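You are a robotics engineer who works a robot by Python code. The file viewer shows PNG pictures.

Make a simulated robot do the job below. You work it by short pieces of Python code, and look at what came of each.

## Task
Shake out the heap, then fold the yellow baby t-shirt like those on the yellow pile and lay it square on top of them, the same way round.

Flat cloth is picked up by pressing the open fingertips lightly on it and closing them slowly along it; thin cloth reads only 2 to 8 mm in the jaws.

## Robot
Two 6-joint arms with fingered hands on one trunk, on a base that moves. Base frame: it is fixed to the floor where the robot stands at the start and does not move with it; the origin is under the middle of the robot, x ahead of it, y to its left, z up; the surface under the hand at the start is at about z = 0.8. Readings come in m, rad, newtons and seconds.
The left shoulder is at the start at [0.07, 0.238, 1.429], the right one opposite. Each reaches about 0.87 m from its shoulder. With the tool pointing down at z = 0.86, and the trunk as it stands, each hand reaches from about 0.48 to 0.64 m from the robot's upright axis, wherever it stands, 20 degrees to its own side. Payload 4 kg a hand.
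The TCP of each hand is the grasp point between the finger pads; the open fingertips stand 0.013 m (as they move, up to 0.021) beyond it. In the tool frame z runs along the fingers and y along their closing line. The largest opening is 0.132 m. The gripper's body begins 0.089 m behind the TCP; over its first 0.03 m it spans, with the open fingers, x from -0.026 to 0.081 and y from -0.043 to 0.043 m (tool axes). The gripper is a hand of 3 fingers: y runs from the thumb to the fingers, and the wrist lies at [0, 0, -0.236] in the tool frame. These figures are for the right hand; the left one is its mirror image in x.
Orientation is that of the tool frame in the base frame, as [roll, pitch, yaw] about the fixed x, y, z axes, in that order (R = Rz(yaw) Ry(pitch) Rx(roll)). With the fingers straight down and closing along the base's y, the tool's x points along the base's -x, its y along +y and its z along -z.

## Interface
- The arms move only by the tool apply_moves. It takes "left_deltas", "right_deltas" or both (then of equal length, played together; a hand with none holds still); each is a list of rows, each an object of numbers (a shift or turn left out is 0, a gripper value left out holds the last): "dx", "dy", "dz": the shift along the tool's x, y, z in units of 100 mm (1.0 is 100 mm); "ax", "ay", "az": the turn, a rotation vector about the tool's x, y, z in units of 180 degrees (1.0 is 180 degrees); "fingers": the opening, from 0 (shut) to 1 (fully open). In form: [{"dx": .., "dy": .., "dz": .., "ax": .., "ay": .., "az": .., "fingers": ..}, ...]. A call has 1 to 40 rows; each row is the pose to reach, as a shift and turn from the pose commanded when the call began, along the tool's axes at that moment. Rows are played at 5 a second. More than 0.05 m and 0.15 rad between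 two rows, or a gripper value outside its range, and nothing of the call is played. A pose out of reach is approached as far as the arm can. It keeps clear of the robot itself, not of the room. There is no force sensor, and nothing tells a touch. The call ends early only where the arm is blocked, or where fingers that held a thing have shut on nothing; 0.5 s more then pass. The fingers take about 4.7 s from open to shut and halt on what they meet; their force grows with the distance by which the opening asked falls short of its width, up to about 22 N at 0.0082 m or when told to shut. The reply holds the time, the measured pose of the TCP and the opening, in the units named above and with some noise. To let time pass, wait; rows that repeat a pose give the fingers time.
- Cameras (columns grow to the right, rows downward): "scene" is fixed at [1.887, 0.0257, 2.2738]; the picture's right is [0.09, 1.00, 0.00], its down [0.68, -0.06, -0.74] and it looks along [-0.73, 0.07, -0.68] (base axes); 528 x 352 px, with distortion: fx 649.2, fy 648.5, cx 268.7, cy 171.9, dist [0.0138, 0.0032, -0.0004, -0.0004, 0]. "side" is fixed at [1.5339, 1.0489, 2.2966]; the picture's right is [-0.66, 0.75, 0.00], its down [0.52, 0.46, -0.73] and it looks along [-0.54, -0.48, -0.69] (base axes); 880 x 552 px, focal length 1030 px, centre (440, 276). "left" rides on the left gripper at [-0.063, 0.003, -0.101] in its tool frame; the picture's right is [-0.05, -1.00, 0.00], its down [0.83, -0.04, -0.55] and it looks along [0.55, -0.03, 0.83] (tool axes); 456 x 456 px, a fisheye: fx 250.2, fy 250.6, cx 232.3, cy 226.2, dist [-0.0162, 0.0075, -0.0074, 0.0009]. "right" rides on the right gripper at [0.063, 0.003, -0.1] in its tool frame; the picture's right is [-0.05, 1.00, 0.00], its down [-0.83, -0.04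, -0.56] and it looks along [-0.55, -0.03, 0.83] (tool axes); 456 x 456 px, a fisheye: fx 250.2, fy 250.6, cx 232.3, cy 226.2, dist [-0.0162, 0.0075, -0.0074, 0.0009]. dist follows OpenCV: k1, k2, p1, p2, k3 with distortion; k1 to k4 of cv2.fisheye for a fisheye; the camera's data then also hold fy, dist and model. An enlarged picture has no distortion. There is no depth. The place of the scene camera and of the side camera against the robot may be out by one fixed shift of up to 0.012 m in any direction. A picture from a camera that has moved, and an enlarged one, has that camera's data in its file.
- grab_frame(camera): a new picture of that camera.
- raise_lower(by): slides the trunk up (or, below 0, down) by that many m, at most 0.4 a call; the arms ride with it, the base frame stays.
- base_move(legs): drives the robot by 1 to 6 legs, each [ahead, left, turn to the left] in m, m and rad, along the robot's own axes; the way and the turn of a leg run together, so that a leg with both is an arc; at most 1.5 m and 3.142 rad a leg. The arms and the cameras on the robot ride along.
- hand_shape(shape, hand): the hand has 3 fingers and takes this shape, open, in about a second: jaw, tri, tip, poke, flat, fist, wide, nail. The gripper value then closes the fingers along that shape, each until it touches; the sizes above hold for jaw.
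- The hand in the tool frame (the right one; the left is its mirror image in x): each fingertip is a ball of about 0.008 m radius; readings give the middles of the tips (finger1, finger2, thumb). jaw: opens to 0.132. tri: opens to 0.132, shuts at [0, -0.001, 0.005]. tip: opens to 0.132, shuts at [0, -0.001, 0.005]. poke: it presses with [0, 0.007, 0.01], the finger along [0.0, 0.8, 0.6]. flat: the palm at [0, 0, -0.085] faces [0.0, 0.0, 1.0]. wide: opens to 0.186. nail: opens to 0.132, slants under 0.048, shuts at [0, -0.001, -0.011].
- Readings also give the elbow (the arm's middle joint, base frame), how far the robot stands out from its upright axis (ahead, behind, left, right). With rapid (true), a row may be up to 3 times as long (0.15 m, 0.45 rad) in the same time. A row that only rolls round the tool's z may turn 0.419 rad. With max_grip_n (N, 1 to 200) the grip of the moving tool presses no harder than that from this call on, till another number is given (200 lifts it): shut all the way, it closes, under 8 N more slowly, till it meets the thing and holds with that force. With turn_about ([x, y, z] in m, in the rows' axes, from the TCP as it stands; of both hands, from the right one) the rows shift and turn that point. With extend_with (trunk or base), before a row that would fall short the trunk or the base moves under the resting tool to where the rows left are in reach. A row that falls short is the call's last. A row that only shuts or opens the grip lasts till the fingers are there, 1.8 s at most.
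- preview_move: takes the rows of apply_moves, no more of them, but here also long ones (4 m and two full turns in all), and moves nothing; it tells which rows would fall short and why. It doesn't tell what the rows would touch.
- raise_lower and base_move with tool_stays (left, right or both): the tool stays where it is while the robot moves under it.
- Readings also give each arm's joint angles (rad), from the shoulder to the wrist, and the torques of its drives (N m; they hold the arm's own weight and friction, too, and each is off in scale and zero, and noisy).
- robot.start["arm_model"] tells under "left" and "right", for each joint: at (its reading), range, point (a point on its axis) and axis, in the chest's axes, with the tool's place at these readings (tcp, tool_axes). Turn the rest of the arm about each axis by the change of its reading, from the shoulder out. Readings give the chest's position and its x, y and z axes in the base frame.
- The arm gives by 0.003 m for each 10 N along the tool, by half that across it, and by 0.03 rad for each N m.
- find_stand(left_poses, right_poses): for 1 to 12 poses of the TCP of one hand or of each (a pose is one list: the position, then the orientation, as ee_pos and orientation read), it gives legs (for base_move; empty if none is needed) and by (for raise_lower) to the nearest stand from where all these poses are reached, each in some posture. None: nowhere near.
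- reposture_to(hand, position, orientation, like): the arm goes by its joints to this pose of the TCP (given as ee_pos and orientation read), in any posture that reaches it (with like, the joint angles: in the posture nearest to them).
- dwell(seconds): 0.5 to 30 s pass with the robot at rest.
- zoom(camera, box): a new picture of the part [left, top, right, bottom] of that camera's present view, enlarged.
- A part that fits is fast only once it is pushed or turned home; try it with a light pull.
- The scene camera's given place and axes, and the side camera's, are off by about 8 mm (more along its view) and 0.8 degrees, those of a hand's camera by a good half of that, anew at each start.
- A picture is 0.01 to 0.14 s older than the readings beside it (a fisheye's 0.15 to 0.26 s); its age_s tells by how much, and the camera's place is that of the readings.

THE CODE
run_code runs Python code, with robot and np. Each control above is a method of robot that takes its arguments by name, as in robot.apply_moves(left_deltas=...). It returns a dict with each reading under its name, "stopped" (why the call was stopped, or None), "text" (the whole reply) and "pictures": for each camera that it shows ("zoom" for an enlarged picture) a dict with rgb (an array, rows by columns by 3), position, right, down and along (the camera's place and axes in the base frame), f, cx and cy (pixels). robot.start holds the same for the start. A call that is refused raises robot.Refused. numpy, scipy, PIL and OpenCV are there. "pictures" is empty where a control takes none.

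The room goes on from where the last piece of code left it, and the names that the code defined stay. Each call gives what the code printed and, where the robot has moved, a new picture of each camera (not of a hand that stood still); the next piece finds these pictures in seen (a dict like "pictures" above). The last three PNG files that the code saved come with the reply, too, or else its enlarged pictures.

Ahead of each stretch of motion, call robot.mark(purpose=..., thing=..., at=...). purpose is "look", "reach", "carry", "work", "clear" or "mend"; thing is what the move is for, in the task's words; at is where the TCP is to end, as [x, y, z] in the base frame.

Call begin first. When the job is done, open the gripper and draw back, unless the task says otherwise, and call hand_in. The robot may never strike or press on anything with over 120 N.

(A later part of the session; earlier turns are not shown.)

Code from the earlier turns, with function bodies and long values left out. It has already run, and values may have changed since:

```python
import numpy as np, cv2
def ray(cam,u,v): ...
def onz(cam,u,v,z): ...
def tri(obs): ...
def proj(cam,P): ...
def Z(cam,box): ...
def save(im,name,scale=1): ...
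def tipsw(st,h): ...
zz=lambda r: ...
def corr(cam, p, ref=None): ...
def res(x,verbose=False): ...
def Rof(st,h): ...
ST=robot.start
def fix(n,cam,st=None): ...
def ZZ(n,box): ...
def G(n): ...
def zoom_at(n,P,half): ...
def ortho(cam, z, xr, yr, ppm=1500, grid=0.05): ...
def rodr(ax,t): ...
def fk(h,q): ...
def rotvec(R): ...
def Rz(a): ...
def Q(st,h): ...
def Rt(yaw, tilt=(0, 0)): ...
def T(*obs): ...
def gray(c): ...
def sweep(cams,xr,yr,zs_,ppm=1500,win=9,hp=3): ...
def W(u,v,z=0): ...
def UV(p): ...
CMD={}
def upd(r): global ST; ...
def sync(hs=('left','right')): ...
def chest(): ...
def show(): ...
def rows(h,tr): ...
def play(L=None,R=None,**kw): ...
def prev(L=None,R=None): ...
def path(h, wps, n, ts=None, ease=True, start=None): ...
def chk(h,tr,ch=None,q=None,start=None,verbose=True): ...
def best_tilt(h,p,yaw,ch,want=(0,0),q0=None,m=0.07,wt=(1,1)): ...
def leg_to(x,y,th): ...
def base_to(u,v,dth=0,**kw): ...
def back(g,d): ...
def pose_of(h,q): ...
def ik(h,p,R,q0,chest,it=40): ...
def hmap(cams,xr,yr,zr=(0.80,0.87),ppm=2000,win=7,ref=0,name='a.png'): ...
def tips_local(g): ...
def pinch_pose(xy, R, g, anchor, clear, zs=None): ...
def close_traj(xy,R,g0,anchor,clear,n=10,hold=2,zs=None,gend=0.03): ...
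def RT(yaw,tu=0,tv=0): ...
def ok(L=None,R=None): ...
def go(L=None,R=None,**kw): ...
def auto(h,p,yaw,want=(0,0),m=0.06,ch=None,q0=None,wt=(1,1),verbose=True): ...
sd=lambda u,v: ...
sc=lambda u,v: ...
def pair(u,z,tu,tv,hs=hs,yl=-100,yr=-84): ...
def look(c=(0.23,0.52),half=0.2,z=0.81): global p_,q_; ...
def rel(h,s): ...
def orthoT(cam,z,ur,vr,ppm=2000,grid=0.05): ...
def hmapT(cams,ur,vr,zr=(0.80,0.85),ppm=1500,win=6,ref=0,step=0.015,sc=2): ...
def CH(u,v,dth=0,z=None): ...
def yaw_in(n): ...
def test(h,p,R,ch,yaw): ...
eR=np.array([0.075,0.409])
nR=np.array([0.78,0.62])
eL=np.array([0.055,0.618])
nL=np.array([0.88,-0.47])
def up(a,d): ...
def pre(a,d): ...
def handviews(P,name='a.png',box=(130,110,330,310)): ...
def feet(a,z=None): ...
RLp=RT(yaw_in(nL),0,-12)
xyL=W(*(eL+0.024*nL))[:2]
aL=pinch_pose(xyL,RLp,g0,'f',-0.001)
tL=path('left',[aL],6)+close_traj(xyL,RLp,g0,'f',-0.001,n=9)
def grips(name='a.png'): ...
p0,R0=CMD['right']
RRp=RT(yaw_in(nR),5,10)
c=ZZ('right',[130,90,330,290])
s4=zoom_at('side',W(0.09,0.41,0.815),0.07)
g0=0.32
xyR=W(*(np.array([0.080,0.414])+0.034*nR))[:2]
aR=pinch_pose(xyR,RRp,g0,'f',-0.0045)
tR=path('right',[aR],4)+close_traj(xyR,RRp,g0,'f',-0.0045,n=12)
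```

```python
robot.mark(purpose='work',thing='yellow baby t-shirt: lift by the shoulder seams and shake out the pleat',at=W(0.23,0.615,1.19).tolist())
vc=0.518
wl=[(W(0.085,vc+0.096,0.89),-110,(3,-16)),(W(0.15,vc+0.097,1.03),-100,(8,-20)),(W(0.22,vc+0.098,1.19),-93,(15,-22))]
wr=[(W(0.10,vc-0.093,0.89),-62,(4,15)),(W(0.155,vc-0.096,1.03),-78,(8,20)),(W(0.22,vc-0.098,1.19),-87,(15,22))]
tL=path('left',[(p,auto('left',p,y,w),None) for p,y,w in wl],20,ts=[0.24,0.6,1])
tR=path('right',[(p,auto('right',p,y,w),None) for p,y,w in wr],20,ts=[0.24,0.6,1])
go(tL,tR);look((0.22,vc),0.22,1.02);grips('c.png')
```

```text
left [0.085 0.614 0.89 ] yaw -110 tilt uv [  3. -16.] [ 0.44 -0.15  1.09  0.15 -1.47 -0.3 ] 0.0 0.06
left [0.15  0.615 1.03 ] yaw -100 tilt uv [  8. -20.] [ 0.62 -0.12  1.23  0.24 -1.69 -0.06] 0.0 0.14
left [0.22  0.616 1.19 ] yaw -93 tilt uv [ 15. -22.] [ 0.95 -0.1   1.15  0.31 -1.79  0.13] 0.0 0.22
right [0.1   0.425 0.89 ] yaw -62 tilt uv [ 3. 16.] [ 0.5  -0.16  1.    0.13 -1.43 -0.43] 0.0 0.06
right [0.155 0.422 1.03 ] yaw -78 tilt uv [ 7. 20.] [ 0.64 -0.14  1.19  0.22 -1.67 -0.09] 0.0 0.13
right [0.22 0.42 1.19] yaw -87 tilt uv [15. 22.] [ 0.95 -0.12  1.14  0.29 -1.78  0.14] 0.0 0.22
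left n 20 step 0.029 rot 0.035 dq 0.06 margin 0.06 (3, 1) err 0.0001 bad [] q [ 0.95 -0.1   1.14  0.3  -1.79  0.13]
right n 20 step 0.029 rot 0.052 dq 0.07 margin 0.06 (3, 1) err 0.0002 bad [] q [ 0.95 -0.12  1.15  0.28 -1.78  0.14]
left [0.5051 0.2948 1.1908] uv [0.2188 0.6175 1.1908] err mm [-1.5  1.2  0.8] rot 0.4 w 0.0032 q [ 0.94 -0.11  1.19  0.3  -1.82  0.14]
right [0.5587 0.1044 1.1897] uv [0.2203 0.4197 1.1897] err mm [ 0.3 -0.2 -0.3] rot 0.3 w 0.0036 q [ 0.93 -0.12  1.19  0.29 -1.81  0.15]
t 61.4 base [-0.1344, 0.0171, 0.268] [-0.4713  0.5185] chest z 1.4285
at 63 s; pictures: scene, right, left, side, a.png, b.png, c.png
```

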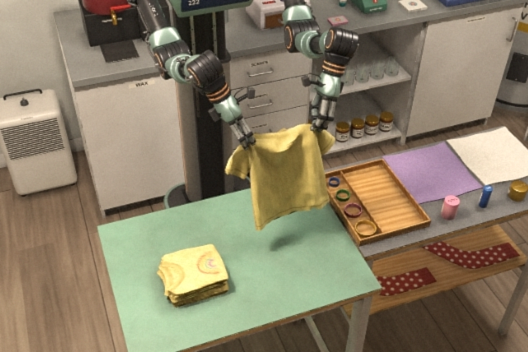

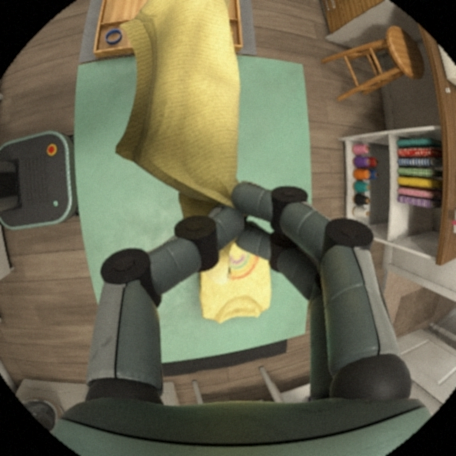

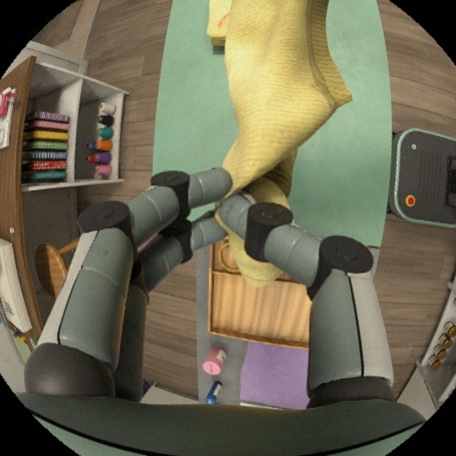

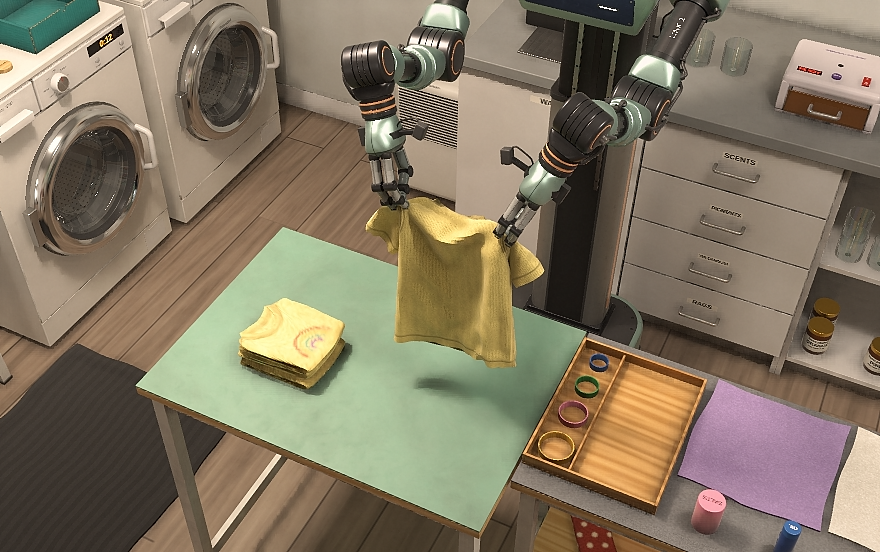

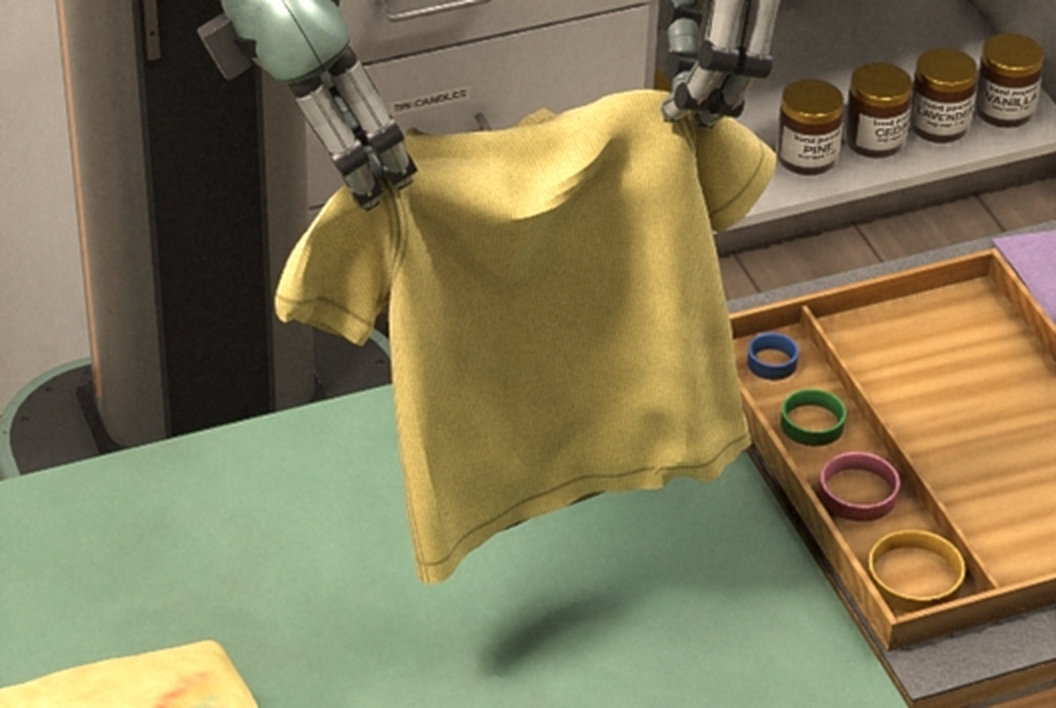

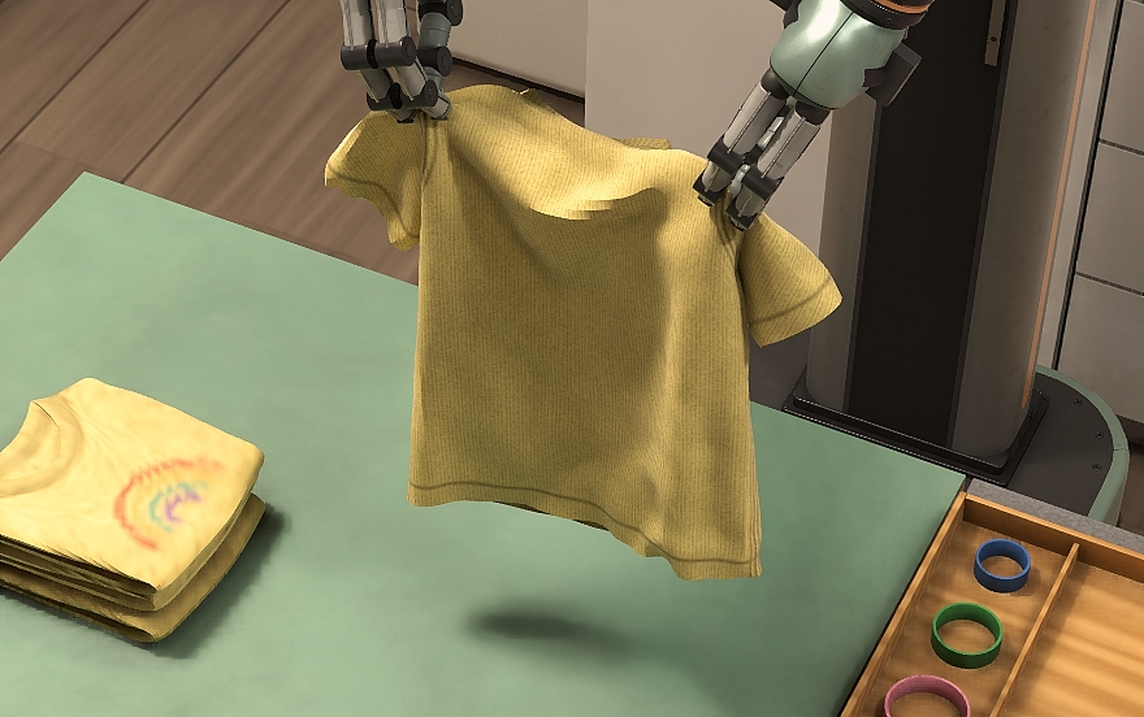

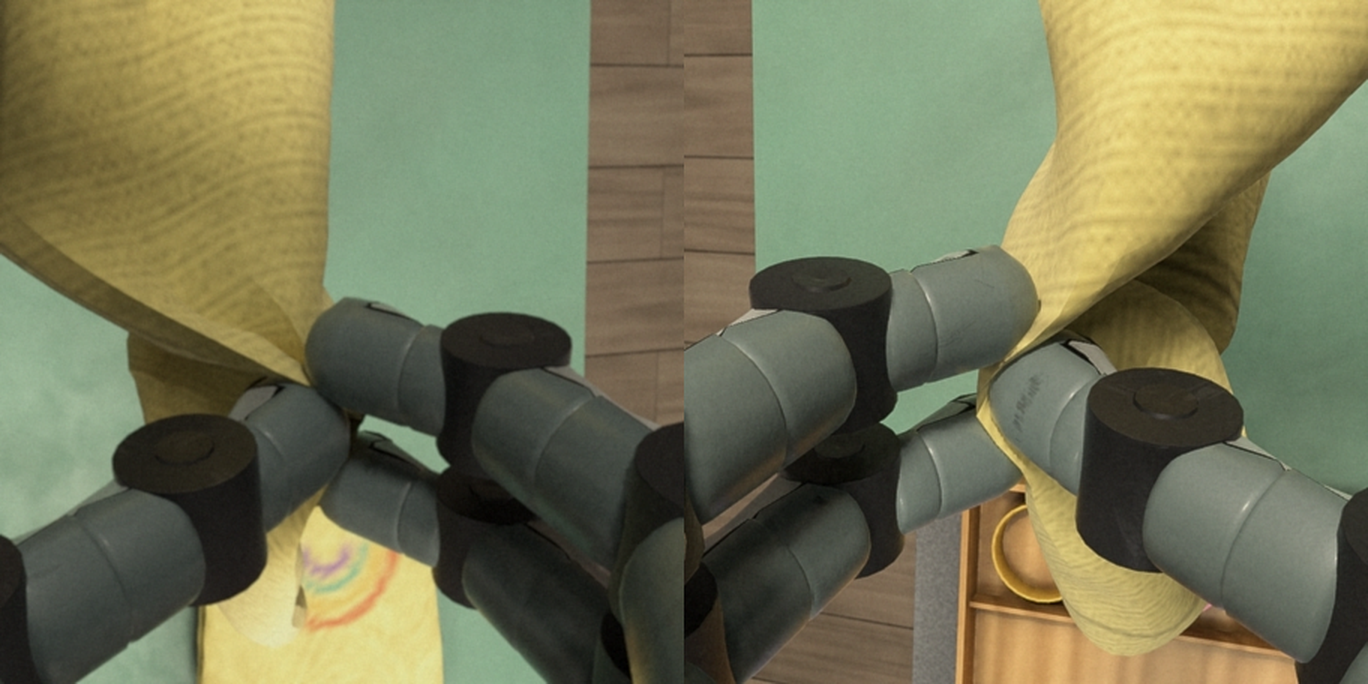

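```python
def pr(u,z,tu,tv,hs): return (W(u,vc+hs,z),RT(-92,tu,-tv),None),(W(u,vc-hs,z),RT(-88,tu,tv),None)
a0=pr(0.22,1.185,17,22,0.106);u_=pr(0.25,1.215,22,22,0.106);d_=pr(0.195,1.155,14,22,0.106);m_=pr(0.23,1.18,18,22,0.106)
seq=[pr(0.22,1.188,16,22,0.102),a0,u_,d_,u_,d_,m_,m_]
go([s[0] for s in seq],[s[1] for s in seq],rapid=True)
look((0.22,vc),0.22,1.02);grips('c.png')
```

```text
left n 8 step 0.081 rot 0.139 dq 0.16 margin 0.19 (3, 4) err 0.0001 bad [] q [ 0.91 -0.08  1.17  0.31 -1.73  0.13]
right n 8 step 0.081 rot 0.139 dq 0.16 margin 0.20 (3, 4) err 0.0001 bad [] q [ 0.91 -0.1   1.17  0.29 -1.73  0.14]
left [0.5124 0.3045 1.1813] uv [0.2284 0.625  1.1813] err mm [-1.8  0.5  1.3] rot 0.5 w 0.0032 q [ 0.9  -0.09  1.21  0.31 -1.74  0.14]
right [0.5705 0.099  1.18  ] uv [0.2302 0.4114 1.18  ] err mm [ 0.4 -0.5  0. ] rot 0.4 w 0.0036 q [ 0.91 -0.1   1.18  0.3  -1.74  0.14]
t 65.1 base [-0.1344, 0.0171, 0.268] [-0.4713  0.5185] chest z 1.4286
at 67 s; pictures: scene, right, left, side, a.png, b.png, c.png
```

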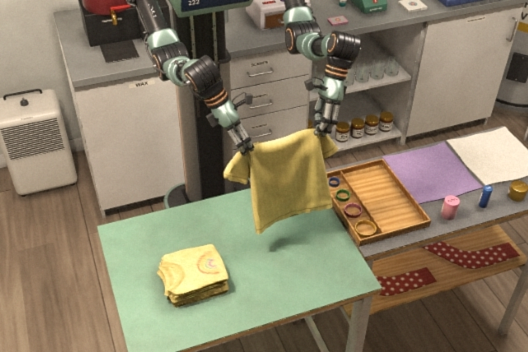

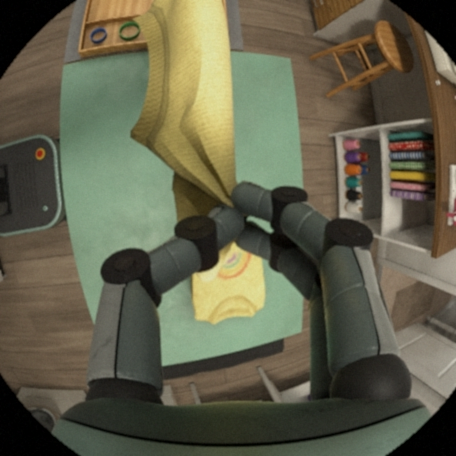

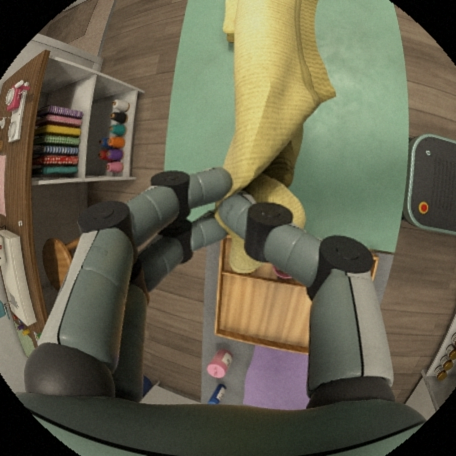

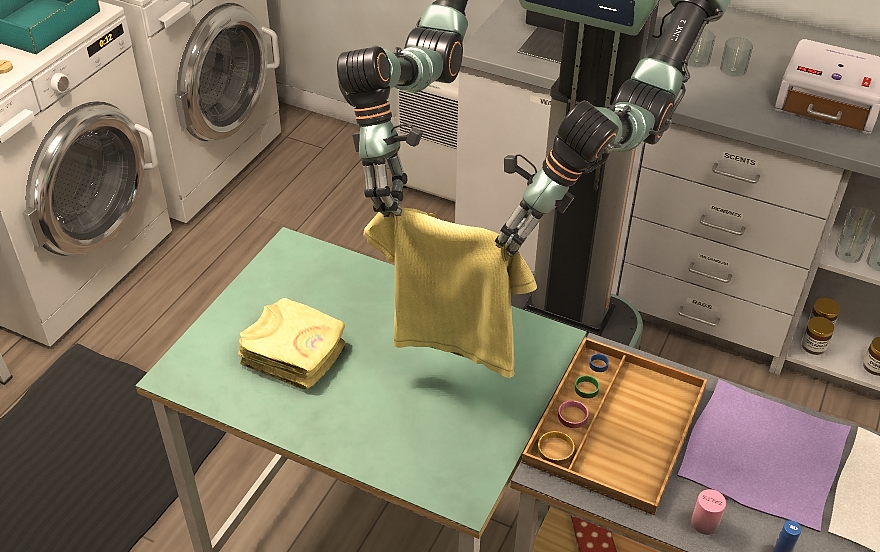

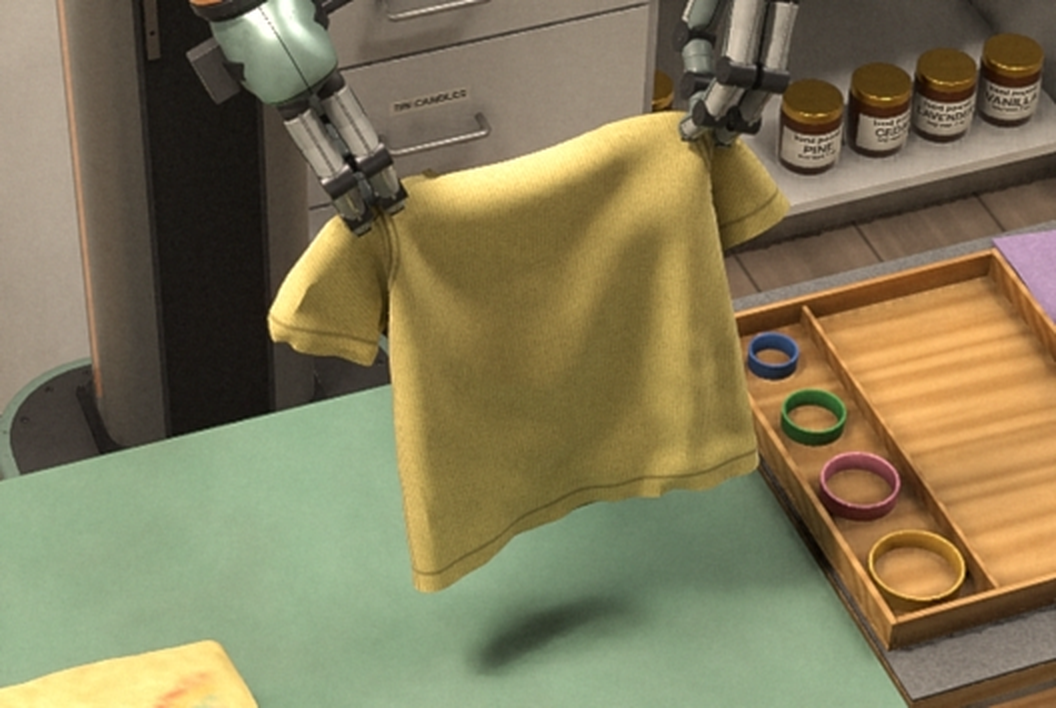

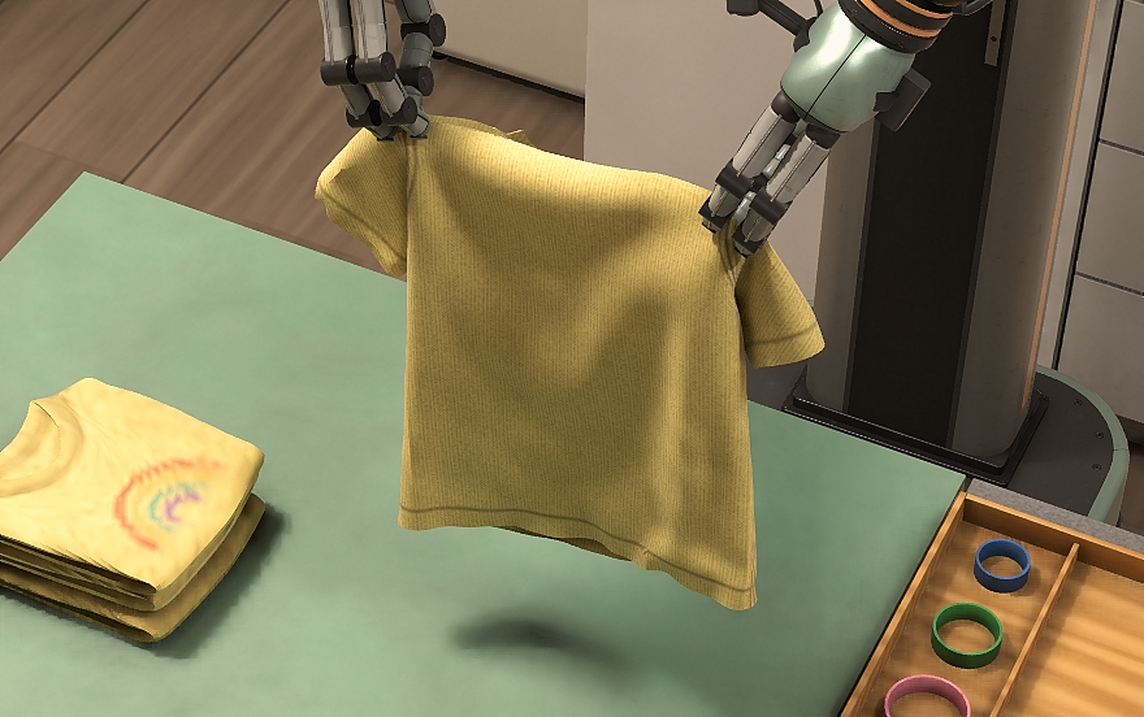

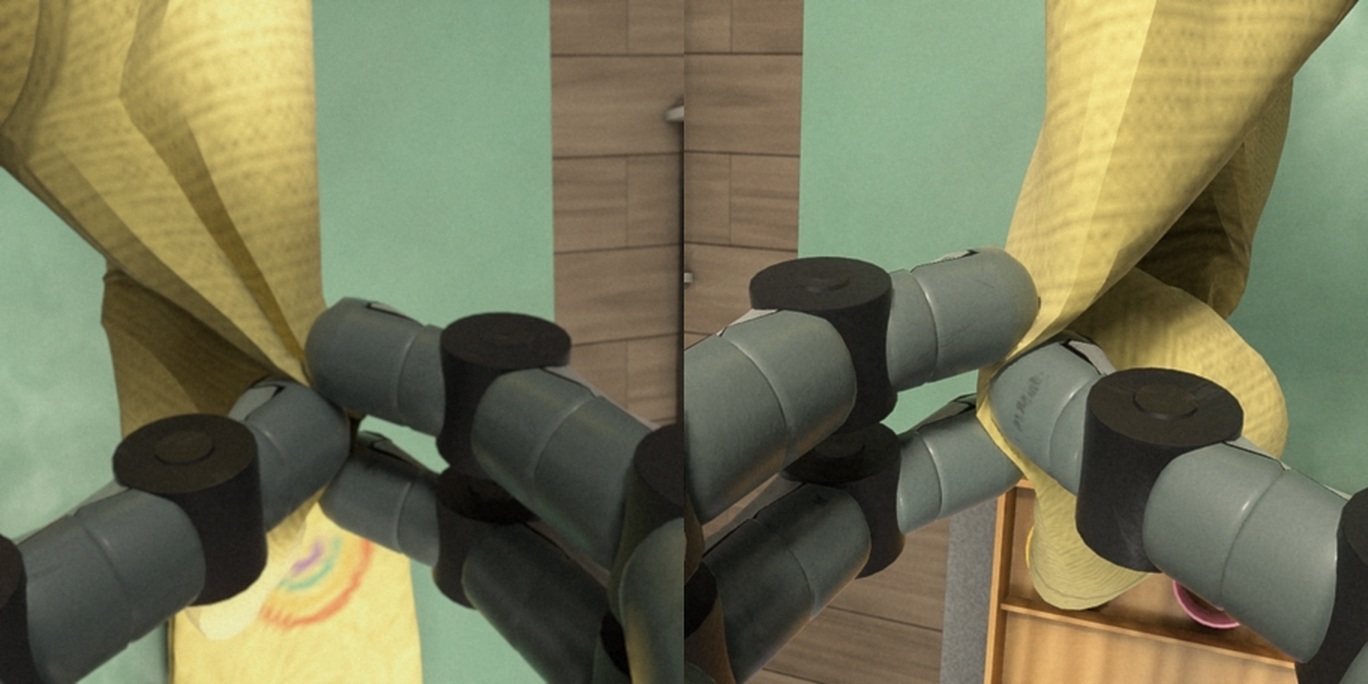

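```python
sd=lambda u,v:(q_,u/1.3,v/1.3); sc=lambda u,v:(p_,u/2,v/2)
for n,a_,b_ in[('hem R',(399,526),(418,590)),('hem L',(755,607),(759,468)),('cuff R',(317,195),(270,335)),('cuff L',(824,348),(790,205))]:
    P,e=T(sd(*a_),sc(*b_));print(n,UV(P),e)
AX=4.0
def SH(s,t,z,c=None,ax=None):
    c=C0 if c is None else c;a=np.radians(AX if ax is None else ax)
    return W(c[0]+s*np.cos(a)-t*np.sin(a),c[1]+s*np.sin(a)+t*np.cos(a),z)
C0=(0.015,0.475)
robot.mark(purpose='carry',thing='yellow baby t-shirt: lay it out flat, face down',at=SH(0.05,0.106,0.825).tolist())
b=UV(SH(-0.385,0,0));base_to(b[0],b[1],AX);show()
lay=[(0.39,1.135,27,20),(0.34,1.085,20,20),(0.26,1.02,14,20),(0.18,0.955,12,23),(0.11,0.895,12,24),(0.06,0.865,14,24)]
wl=[];wr=[]
for i,(s,z,tu,tv) in enumerate(lay):
    dy=2+3*i
    p=SH(s,0.106,z);wl.append((p,auto('left',p,AX-90-dy,(tu,-tv),m=0.065),None))
    p=SH(s,-0.106,z);wr.append((p,auto('right',p,AX-90+dy,(tu,tv),m=0.065),None))
ts=[0.17,0.31,0.49,0.67,0.84,1]
tL=path('left',wl,30,ts=ts);tR=path('right',wr,30,ts=ts);ok(tL,tR)
```

```text
hem R [0.2773 0.4265 0.8884] [5.3 5.3]
hem L [0.2641 0.6659 0.9107] [0.1 0.1]
cuff R [0.2297 0.3494 1.0959] [0.2 0.2]
cuff L [0.2339 0.6836 1.1088] [3.1 3.1]
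left [0.6137 0.305  1.18  ] uv [0.3263 0.5987 1.18  ] err mm [0. 0. 0.] rot 0.0 w 0.0032 q [ 0.9  -0.09  1.21  0.31 -1.74  0.14]
right [0.6855 0.1036 1.1787] uv [0.3424 0.3855 1.1787] err mm [0. 0. 0.] rot 0.0 w 0.0036 q [ 0.91 -0.1   1.19  0.3  -1.74  0.14]
t 69.3 base [-0.0155, -0.0299, 0.338] [-0.369   0.4417] chest z 1.4285
left [0.397 0.608 1.135] yaw -88.0 tilt uv [ 27. -20.] [ 1.02 -0.07  0.78  0.32 -1.33  0.01] 0.0001 0.3
right [0.411 0.396 1.135] yaw -84.0 tilt uv [27. 20.] [ 0.97 -0.13  0.86  0.19 -1.32  0.05] 0.0 0.24
left [0.347 0.604 1.085] yaw -91.0 tilt uv [ 20. -20.] [ 0.87 -0.07  0.93  0.3  -1.46 -0.02] 0.0 0.26
right [0.362 0.393 1.085] yaw -81.0 tilt uv [20. 20.] [ 0.83 -0.13  1.    0.2  -1.44  0.01] 0.0 0.2
left [0.267 0.599 1.02 ] yaw -94.0 tilt uv [ 14. -20.] [ 0.61 -0.09  1.21  0.28 -1.58 -0.06] 0.0 0.17
right [0.282 0.387 1.02 ] yaw -78.0 tilt uv [14. 20.] [ 0.57 -0.14  1.26  0.19 -1.55 -0.05] 0.0 0.11
left [0.187 0.593 0.955] yaw -97.0 tilt uv [ 12. -23.] [ 0.34 -0.07  1.42  0.34 -1.56 -0.14] 0.0 0.11
right [0.202 0.382 0.955] yaw -75.0 tilt uv [12. 25.] [ 0.3  -0.11  1.46  0.3  -1.52 -0.15] 0.0 0.06
left [0.117 0.588 0.895] yaw -100.0 tilt uv [ 12. -24.] [ 0.1  -0.07  1.53  0.36 -1.46 -0.25] 0.0 0.11
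right [0.132 0.377 0.895] yaw -72.0 tilt uv [12. 26.] [ 0.06 -0.11  1.57  0.33 -1.39 -0.27] 0.0001 0.07
left [0.067 0.585 0.865] yaw -103.0 tilt uv [ 14. -24.] [-0.07 -0.08  1.63  0.37 -1.35 -0.35] 0.0001 0.1
right [0.082 0.373 0.865] yaw -69.0 tilt uv [13. 26.] [-0.11 -0.12  1.65  0.35 -1.29 -0.38] 0.0 0.06
left n 30 step 0.025 rot 0.031 dq 0.11 margin 0.10 (29, 1) err 0.0002 bad [] q [-0.08 -0.08  1.63  0.36 -1.35 -0.36]
right n 30 step 0.025 rot 0.036 dq 0.10 margin 0.06 (20, 1) err 0.0002 bad [] q [-0.11 -0.12  1.65  0.34 -1.29 -0.38]
at 70 s; pictures: scene, right, left, side
```

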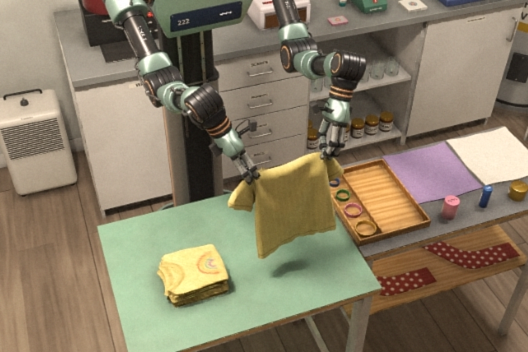

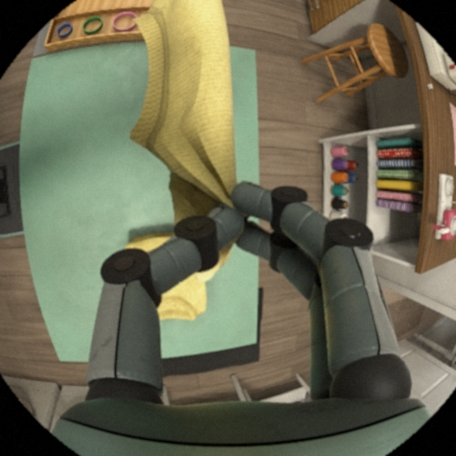

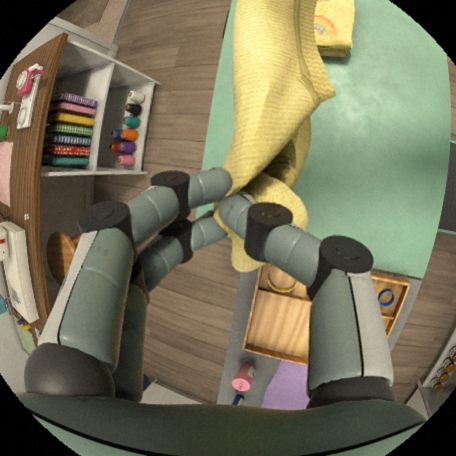

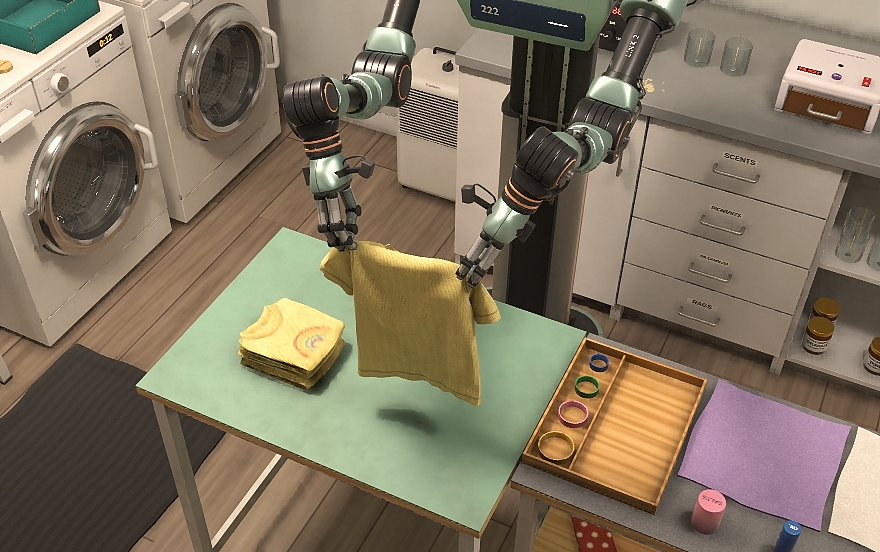

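```python
wl=[];wr=[]
for i,(s,z,tu,tv) in enumerate(lay):
    dy=2+3*i;an=np.radians([0,0,20,40,55,65][i]);ds,dz=0.0095*np.sin(an),-0.0095*np.cos(an)
    p=SH(s+ds,0.1055,z+dz);wl.append((p,auto('left',p,AX-90-dy,(tu,-tv),m=0.065,verbose=False),None))
    p=SH(s-ds,-0.1055,z-dz);wr.append((p,auto('right',p,AX-90+dy,(tu,tv),m=0.065,verbose=False),None))
tL=path('left',wl,30,ts=ts);tR=path('right',wr,30,ts=ts);go(tL,tR)
look((0.19,0.49),0.19)
def tops(name='c.png',z=0.809,ur=(-0.03,0.41),vr=(0.27,0.72)):
    save(np.hstack([orthoT(p_,z,ur,vr,1800),orthoT(q_,z,ur,vr,1800)]),name)
tops()
```

```text
left n 30 step 0.024 rot 0.031 dq 0.11 margin 0.10 (29, 1) err 0.0002 bad [] q [-0.05 -0.08  1.59  0.36 -1.33 -0.36]
right n 30 step 0.026 rot 0.036 dq 0.10 margin 0.06 (17, 1) err 0.0002 bad [] q [-0.14 -0.11  1.68  0.36 -1.29 -0.38]
left [0.3741 0.2264 0.862 ] uv [0.0744 0.5861 0.862 ] err mm [-1.9  0.6  1. ] rot 0.1 w 0.0028 q [-0.04 -0.08  1.59  0.36 -1.34 -0.35]
right [0.4274 0.0214 0.8696] uv [0.0717 0.3743 0.8696] err mm [-2.1  0.5  0.6] rot 0.1 w 0.0032 q [-0.13 -0.11  1.69  0.36 -1.3  -0.38]
t 80.0 base [-0.0157, -0.0299, 0.338] [-0.3692  0.4418] chest z 1.4286
at 80 s; pictures: scene, right, left, side, a.png, b.png, c.png
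```

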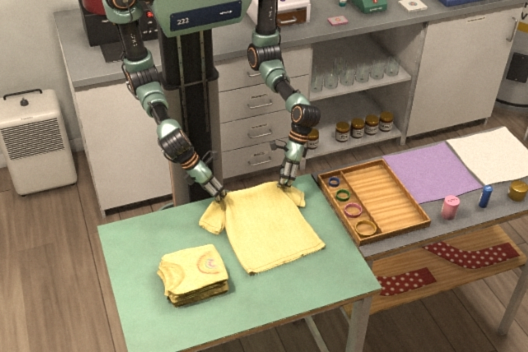

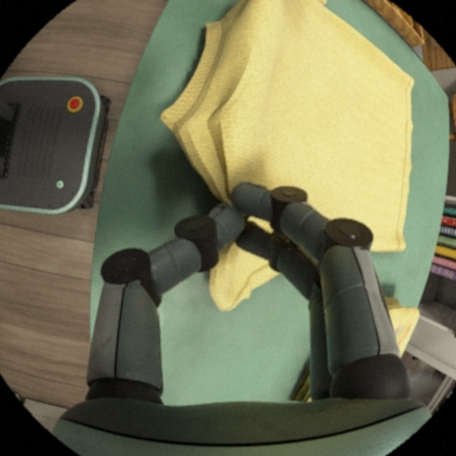

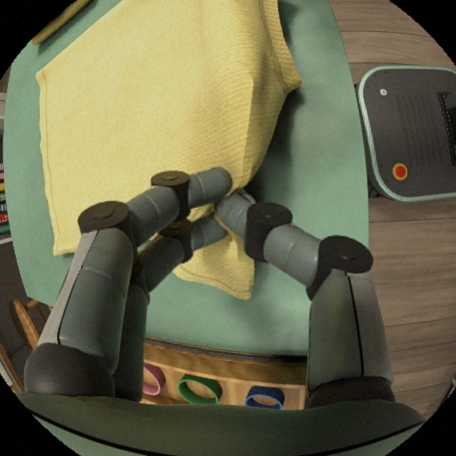

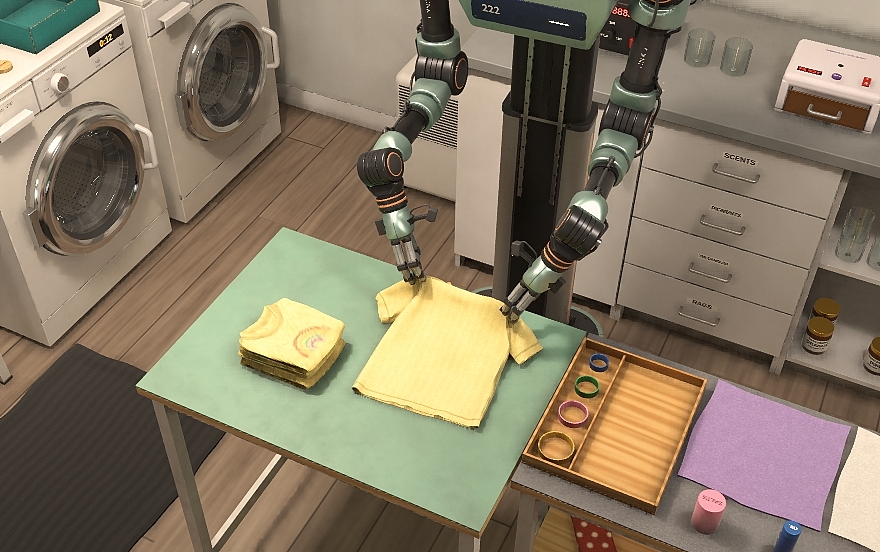

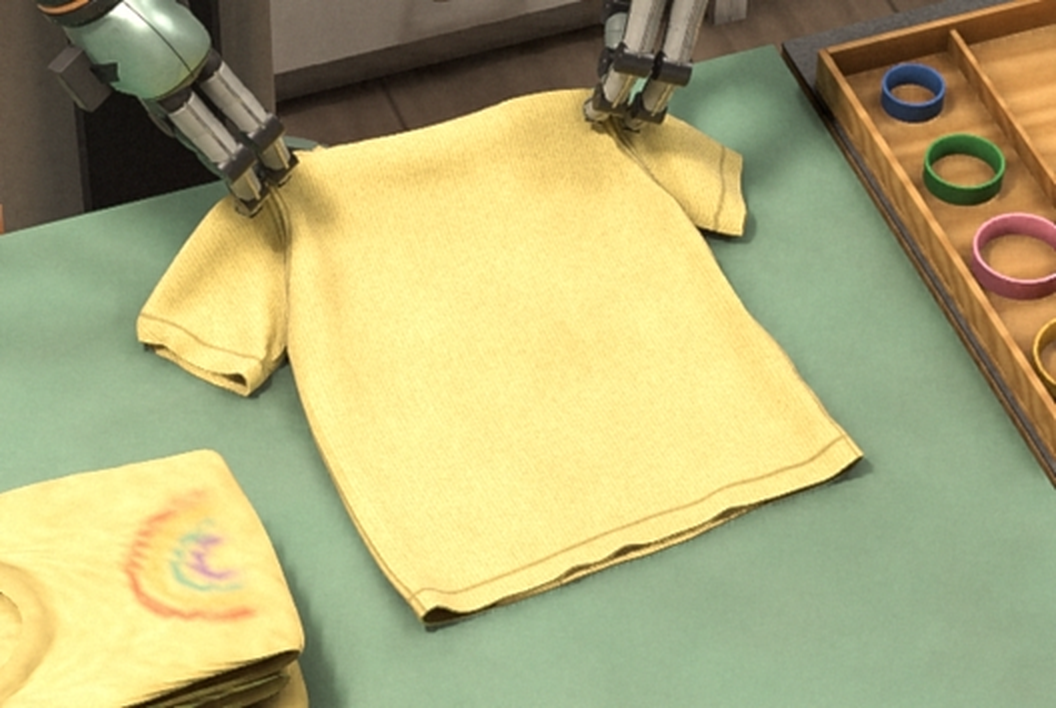

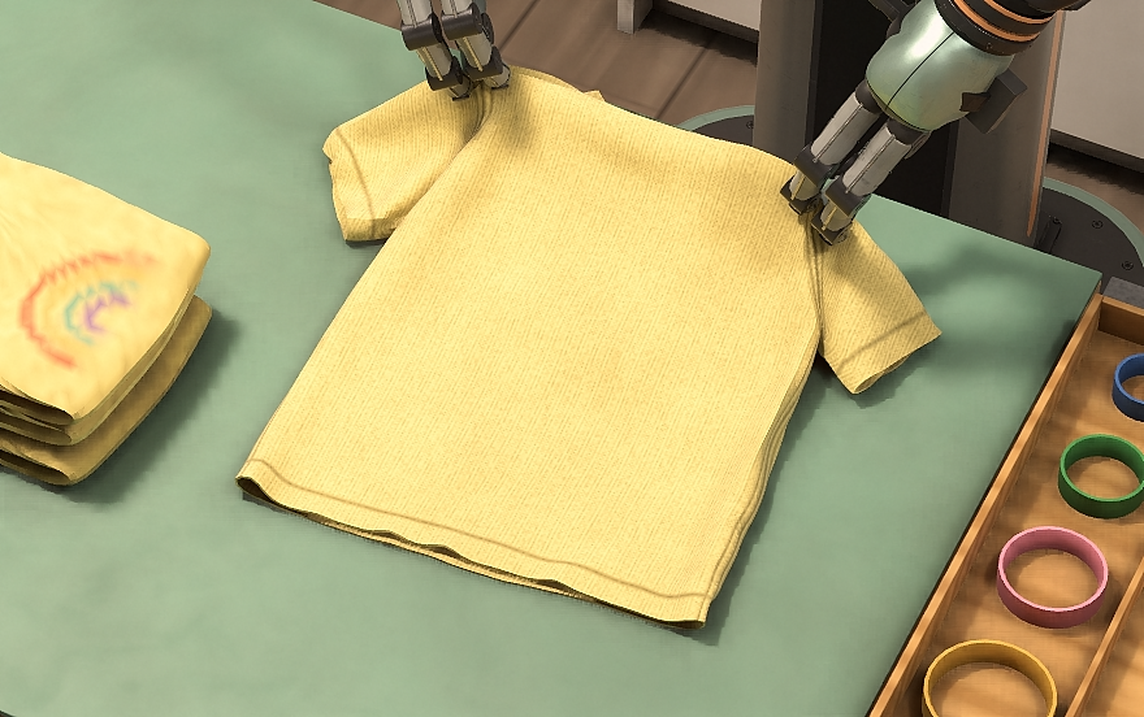

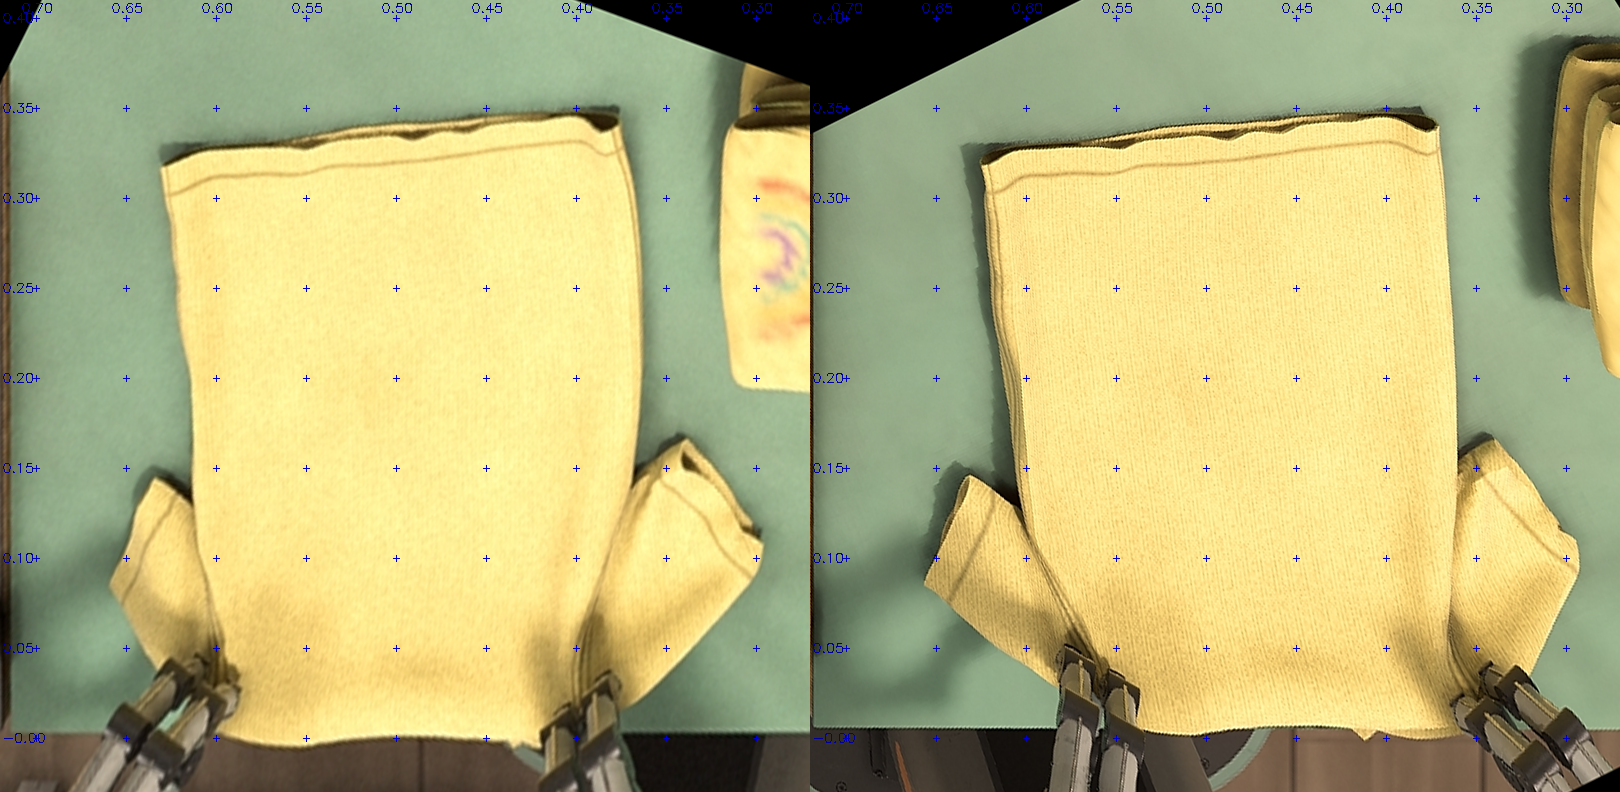

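```python
lf=G('left');rt=G('right')
print('neck L',T((lf,301,84),(rt,207,24))[1],UV(T((lf,301,84),(rt,207,24))[0]))
print('neck R',UV(T((rt,161,117),(q_,600/1.3,90/1.3))[0]),T((rt,161,117),(q_,600/1.3,90/1.3))[1])
r2=ZZ('right',[130,0,330,220]);l2=ZZ('left',[170,0,350,220]);save(np.hstack([r2['rgb'],l2['rgb']]),'a.png',1.6)
```

```text
neck L [1.3 1.3] [0.0345 0.512  0.8191]
neck R [0.0258 0.4244 0.8367] [1.5 1.5]
at 80 s; pictures: a.png
```

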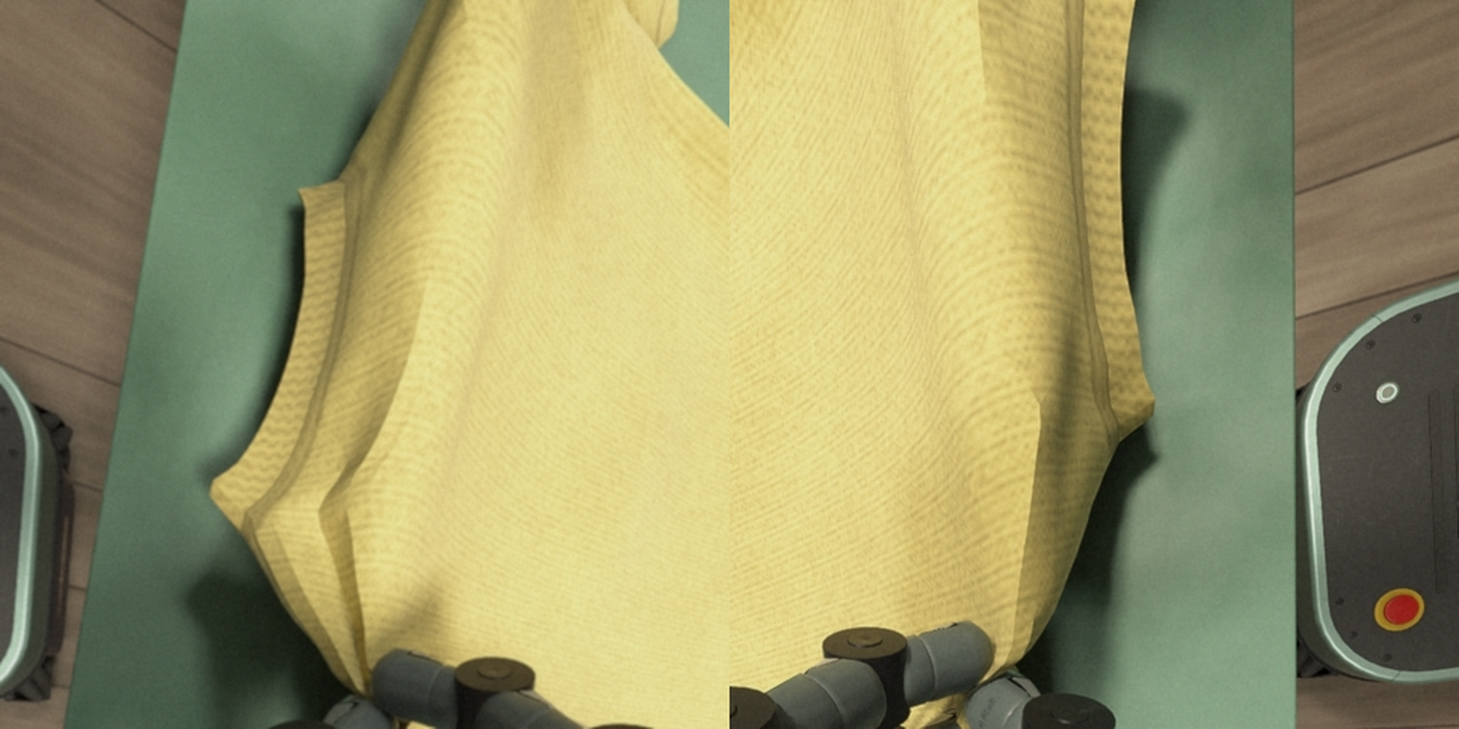

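```python
def fin(h,sg,u,v):
    p,R=CMD[h];uv=UV(p)
    R2=auto(h,W(u,v,0.825),AX-90-sg*22,(6,-sg*22),m=0.06)
    a=(W(u+0.010,v,uv[2]-0.006),R2,None);b=(W(u,v,0.825),R2,None)
    t=path(h,[a,b],9)
    b0=(b[0],R2,0.0);b1=(b[0],R2,0.22)
    t+=path(h,[b1],6,start=b0,ease=False)+[b1]
    c=(W(u-0.008,v+sg*0.018,0.87),R2,0.28);e=(W(0.05,v+sg*0.085,0.93),RT(AX-90-sg*30,0,-sg*10),0.32)
    return t+path(h,[c,e],11,start=b1,ts=[0.42,1])
robot.mark(purpose='carry',thing='yellow baby t-shirt: set the shoulders down and let go',at=W(0.034,0.591,0.825).tolist())
go(fin('left',1,0.034,0.591),fin('right',-1,0.032,0.379))
look((0.16,0.49),0.19);tops(ur=(-0.06,0.38))
```

```text
left [0.034 0.591 0.825] yaw -108.0 tilt uv [  6. -22.] [-0.04 -0.07  1.5   0.32 -1.39 -0.44] 0.0001 0.11
right [0.032 0.379 0.825] yaw -64.0 tilt uv [ 5. 27.] [-0.13 -0.12  1.55  0.35 -1.32 -0.47] 0.0 0.06
left n 27 step 0.017 rot 0.055 dq 0.07 margin 0.10 (0, 1) err 0.0002 bad [] q [ 0.08  0.02  1.74  0.21 -1.83 -0.47]
right n 27 step 0.018 rot 0.066 dq 0.08 margin 0.05 (4, 1) err 0.0002 bad [] q [-0.02 -0.07  1.85  0.1  -1.82 -0.5 ]
left [0.3253 0.3061 0.9293] uv [0.0484 0.6759 0.9293] err mm [-1.5 -0.5 -0.7] rot 0.2 w 0.0408 q [ 0.06  0.02  1.77  0.2  -1.84 -0.47]
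right [ 0.4263 -0.0614  0.9306] uv [0.0488 0.2948 0.9306] err mm [-1.3  0.4  0.6] rot 0.2 w 0.0408 q [-0.04 -0.08  1.88  0.1  -1.83 -0.5 ]
t 87.5 base [-0.0157, -0.0299, 0.338] [-0.3692  0.4418] chest z 1.4286
at 88 s; pictures: scene, right, left, side, a.png, b.png, c.png
```

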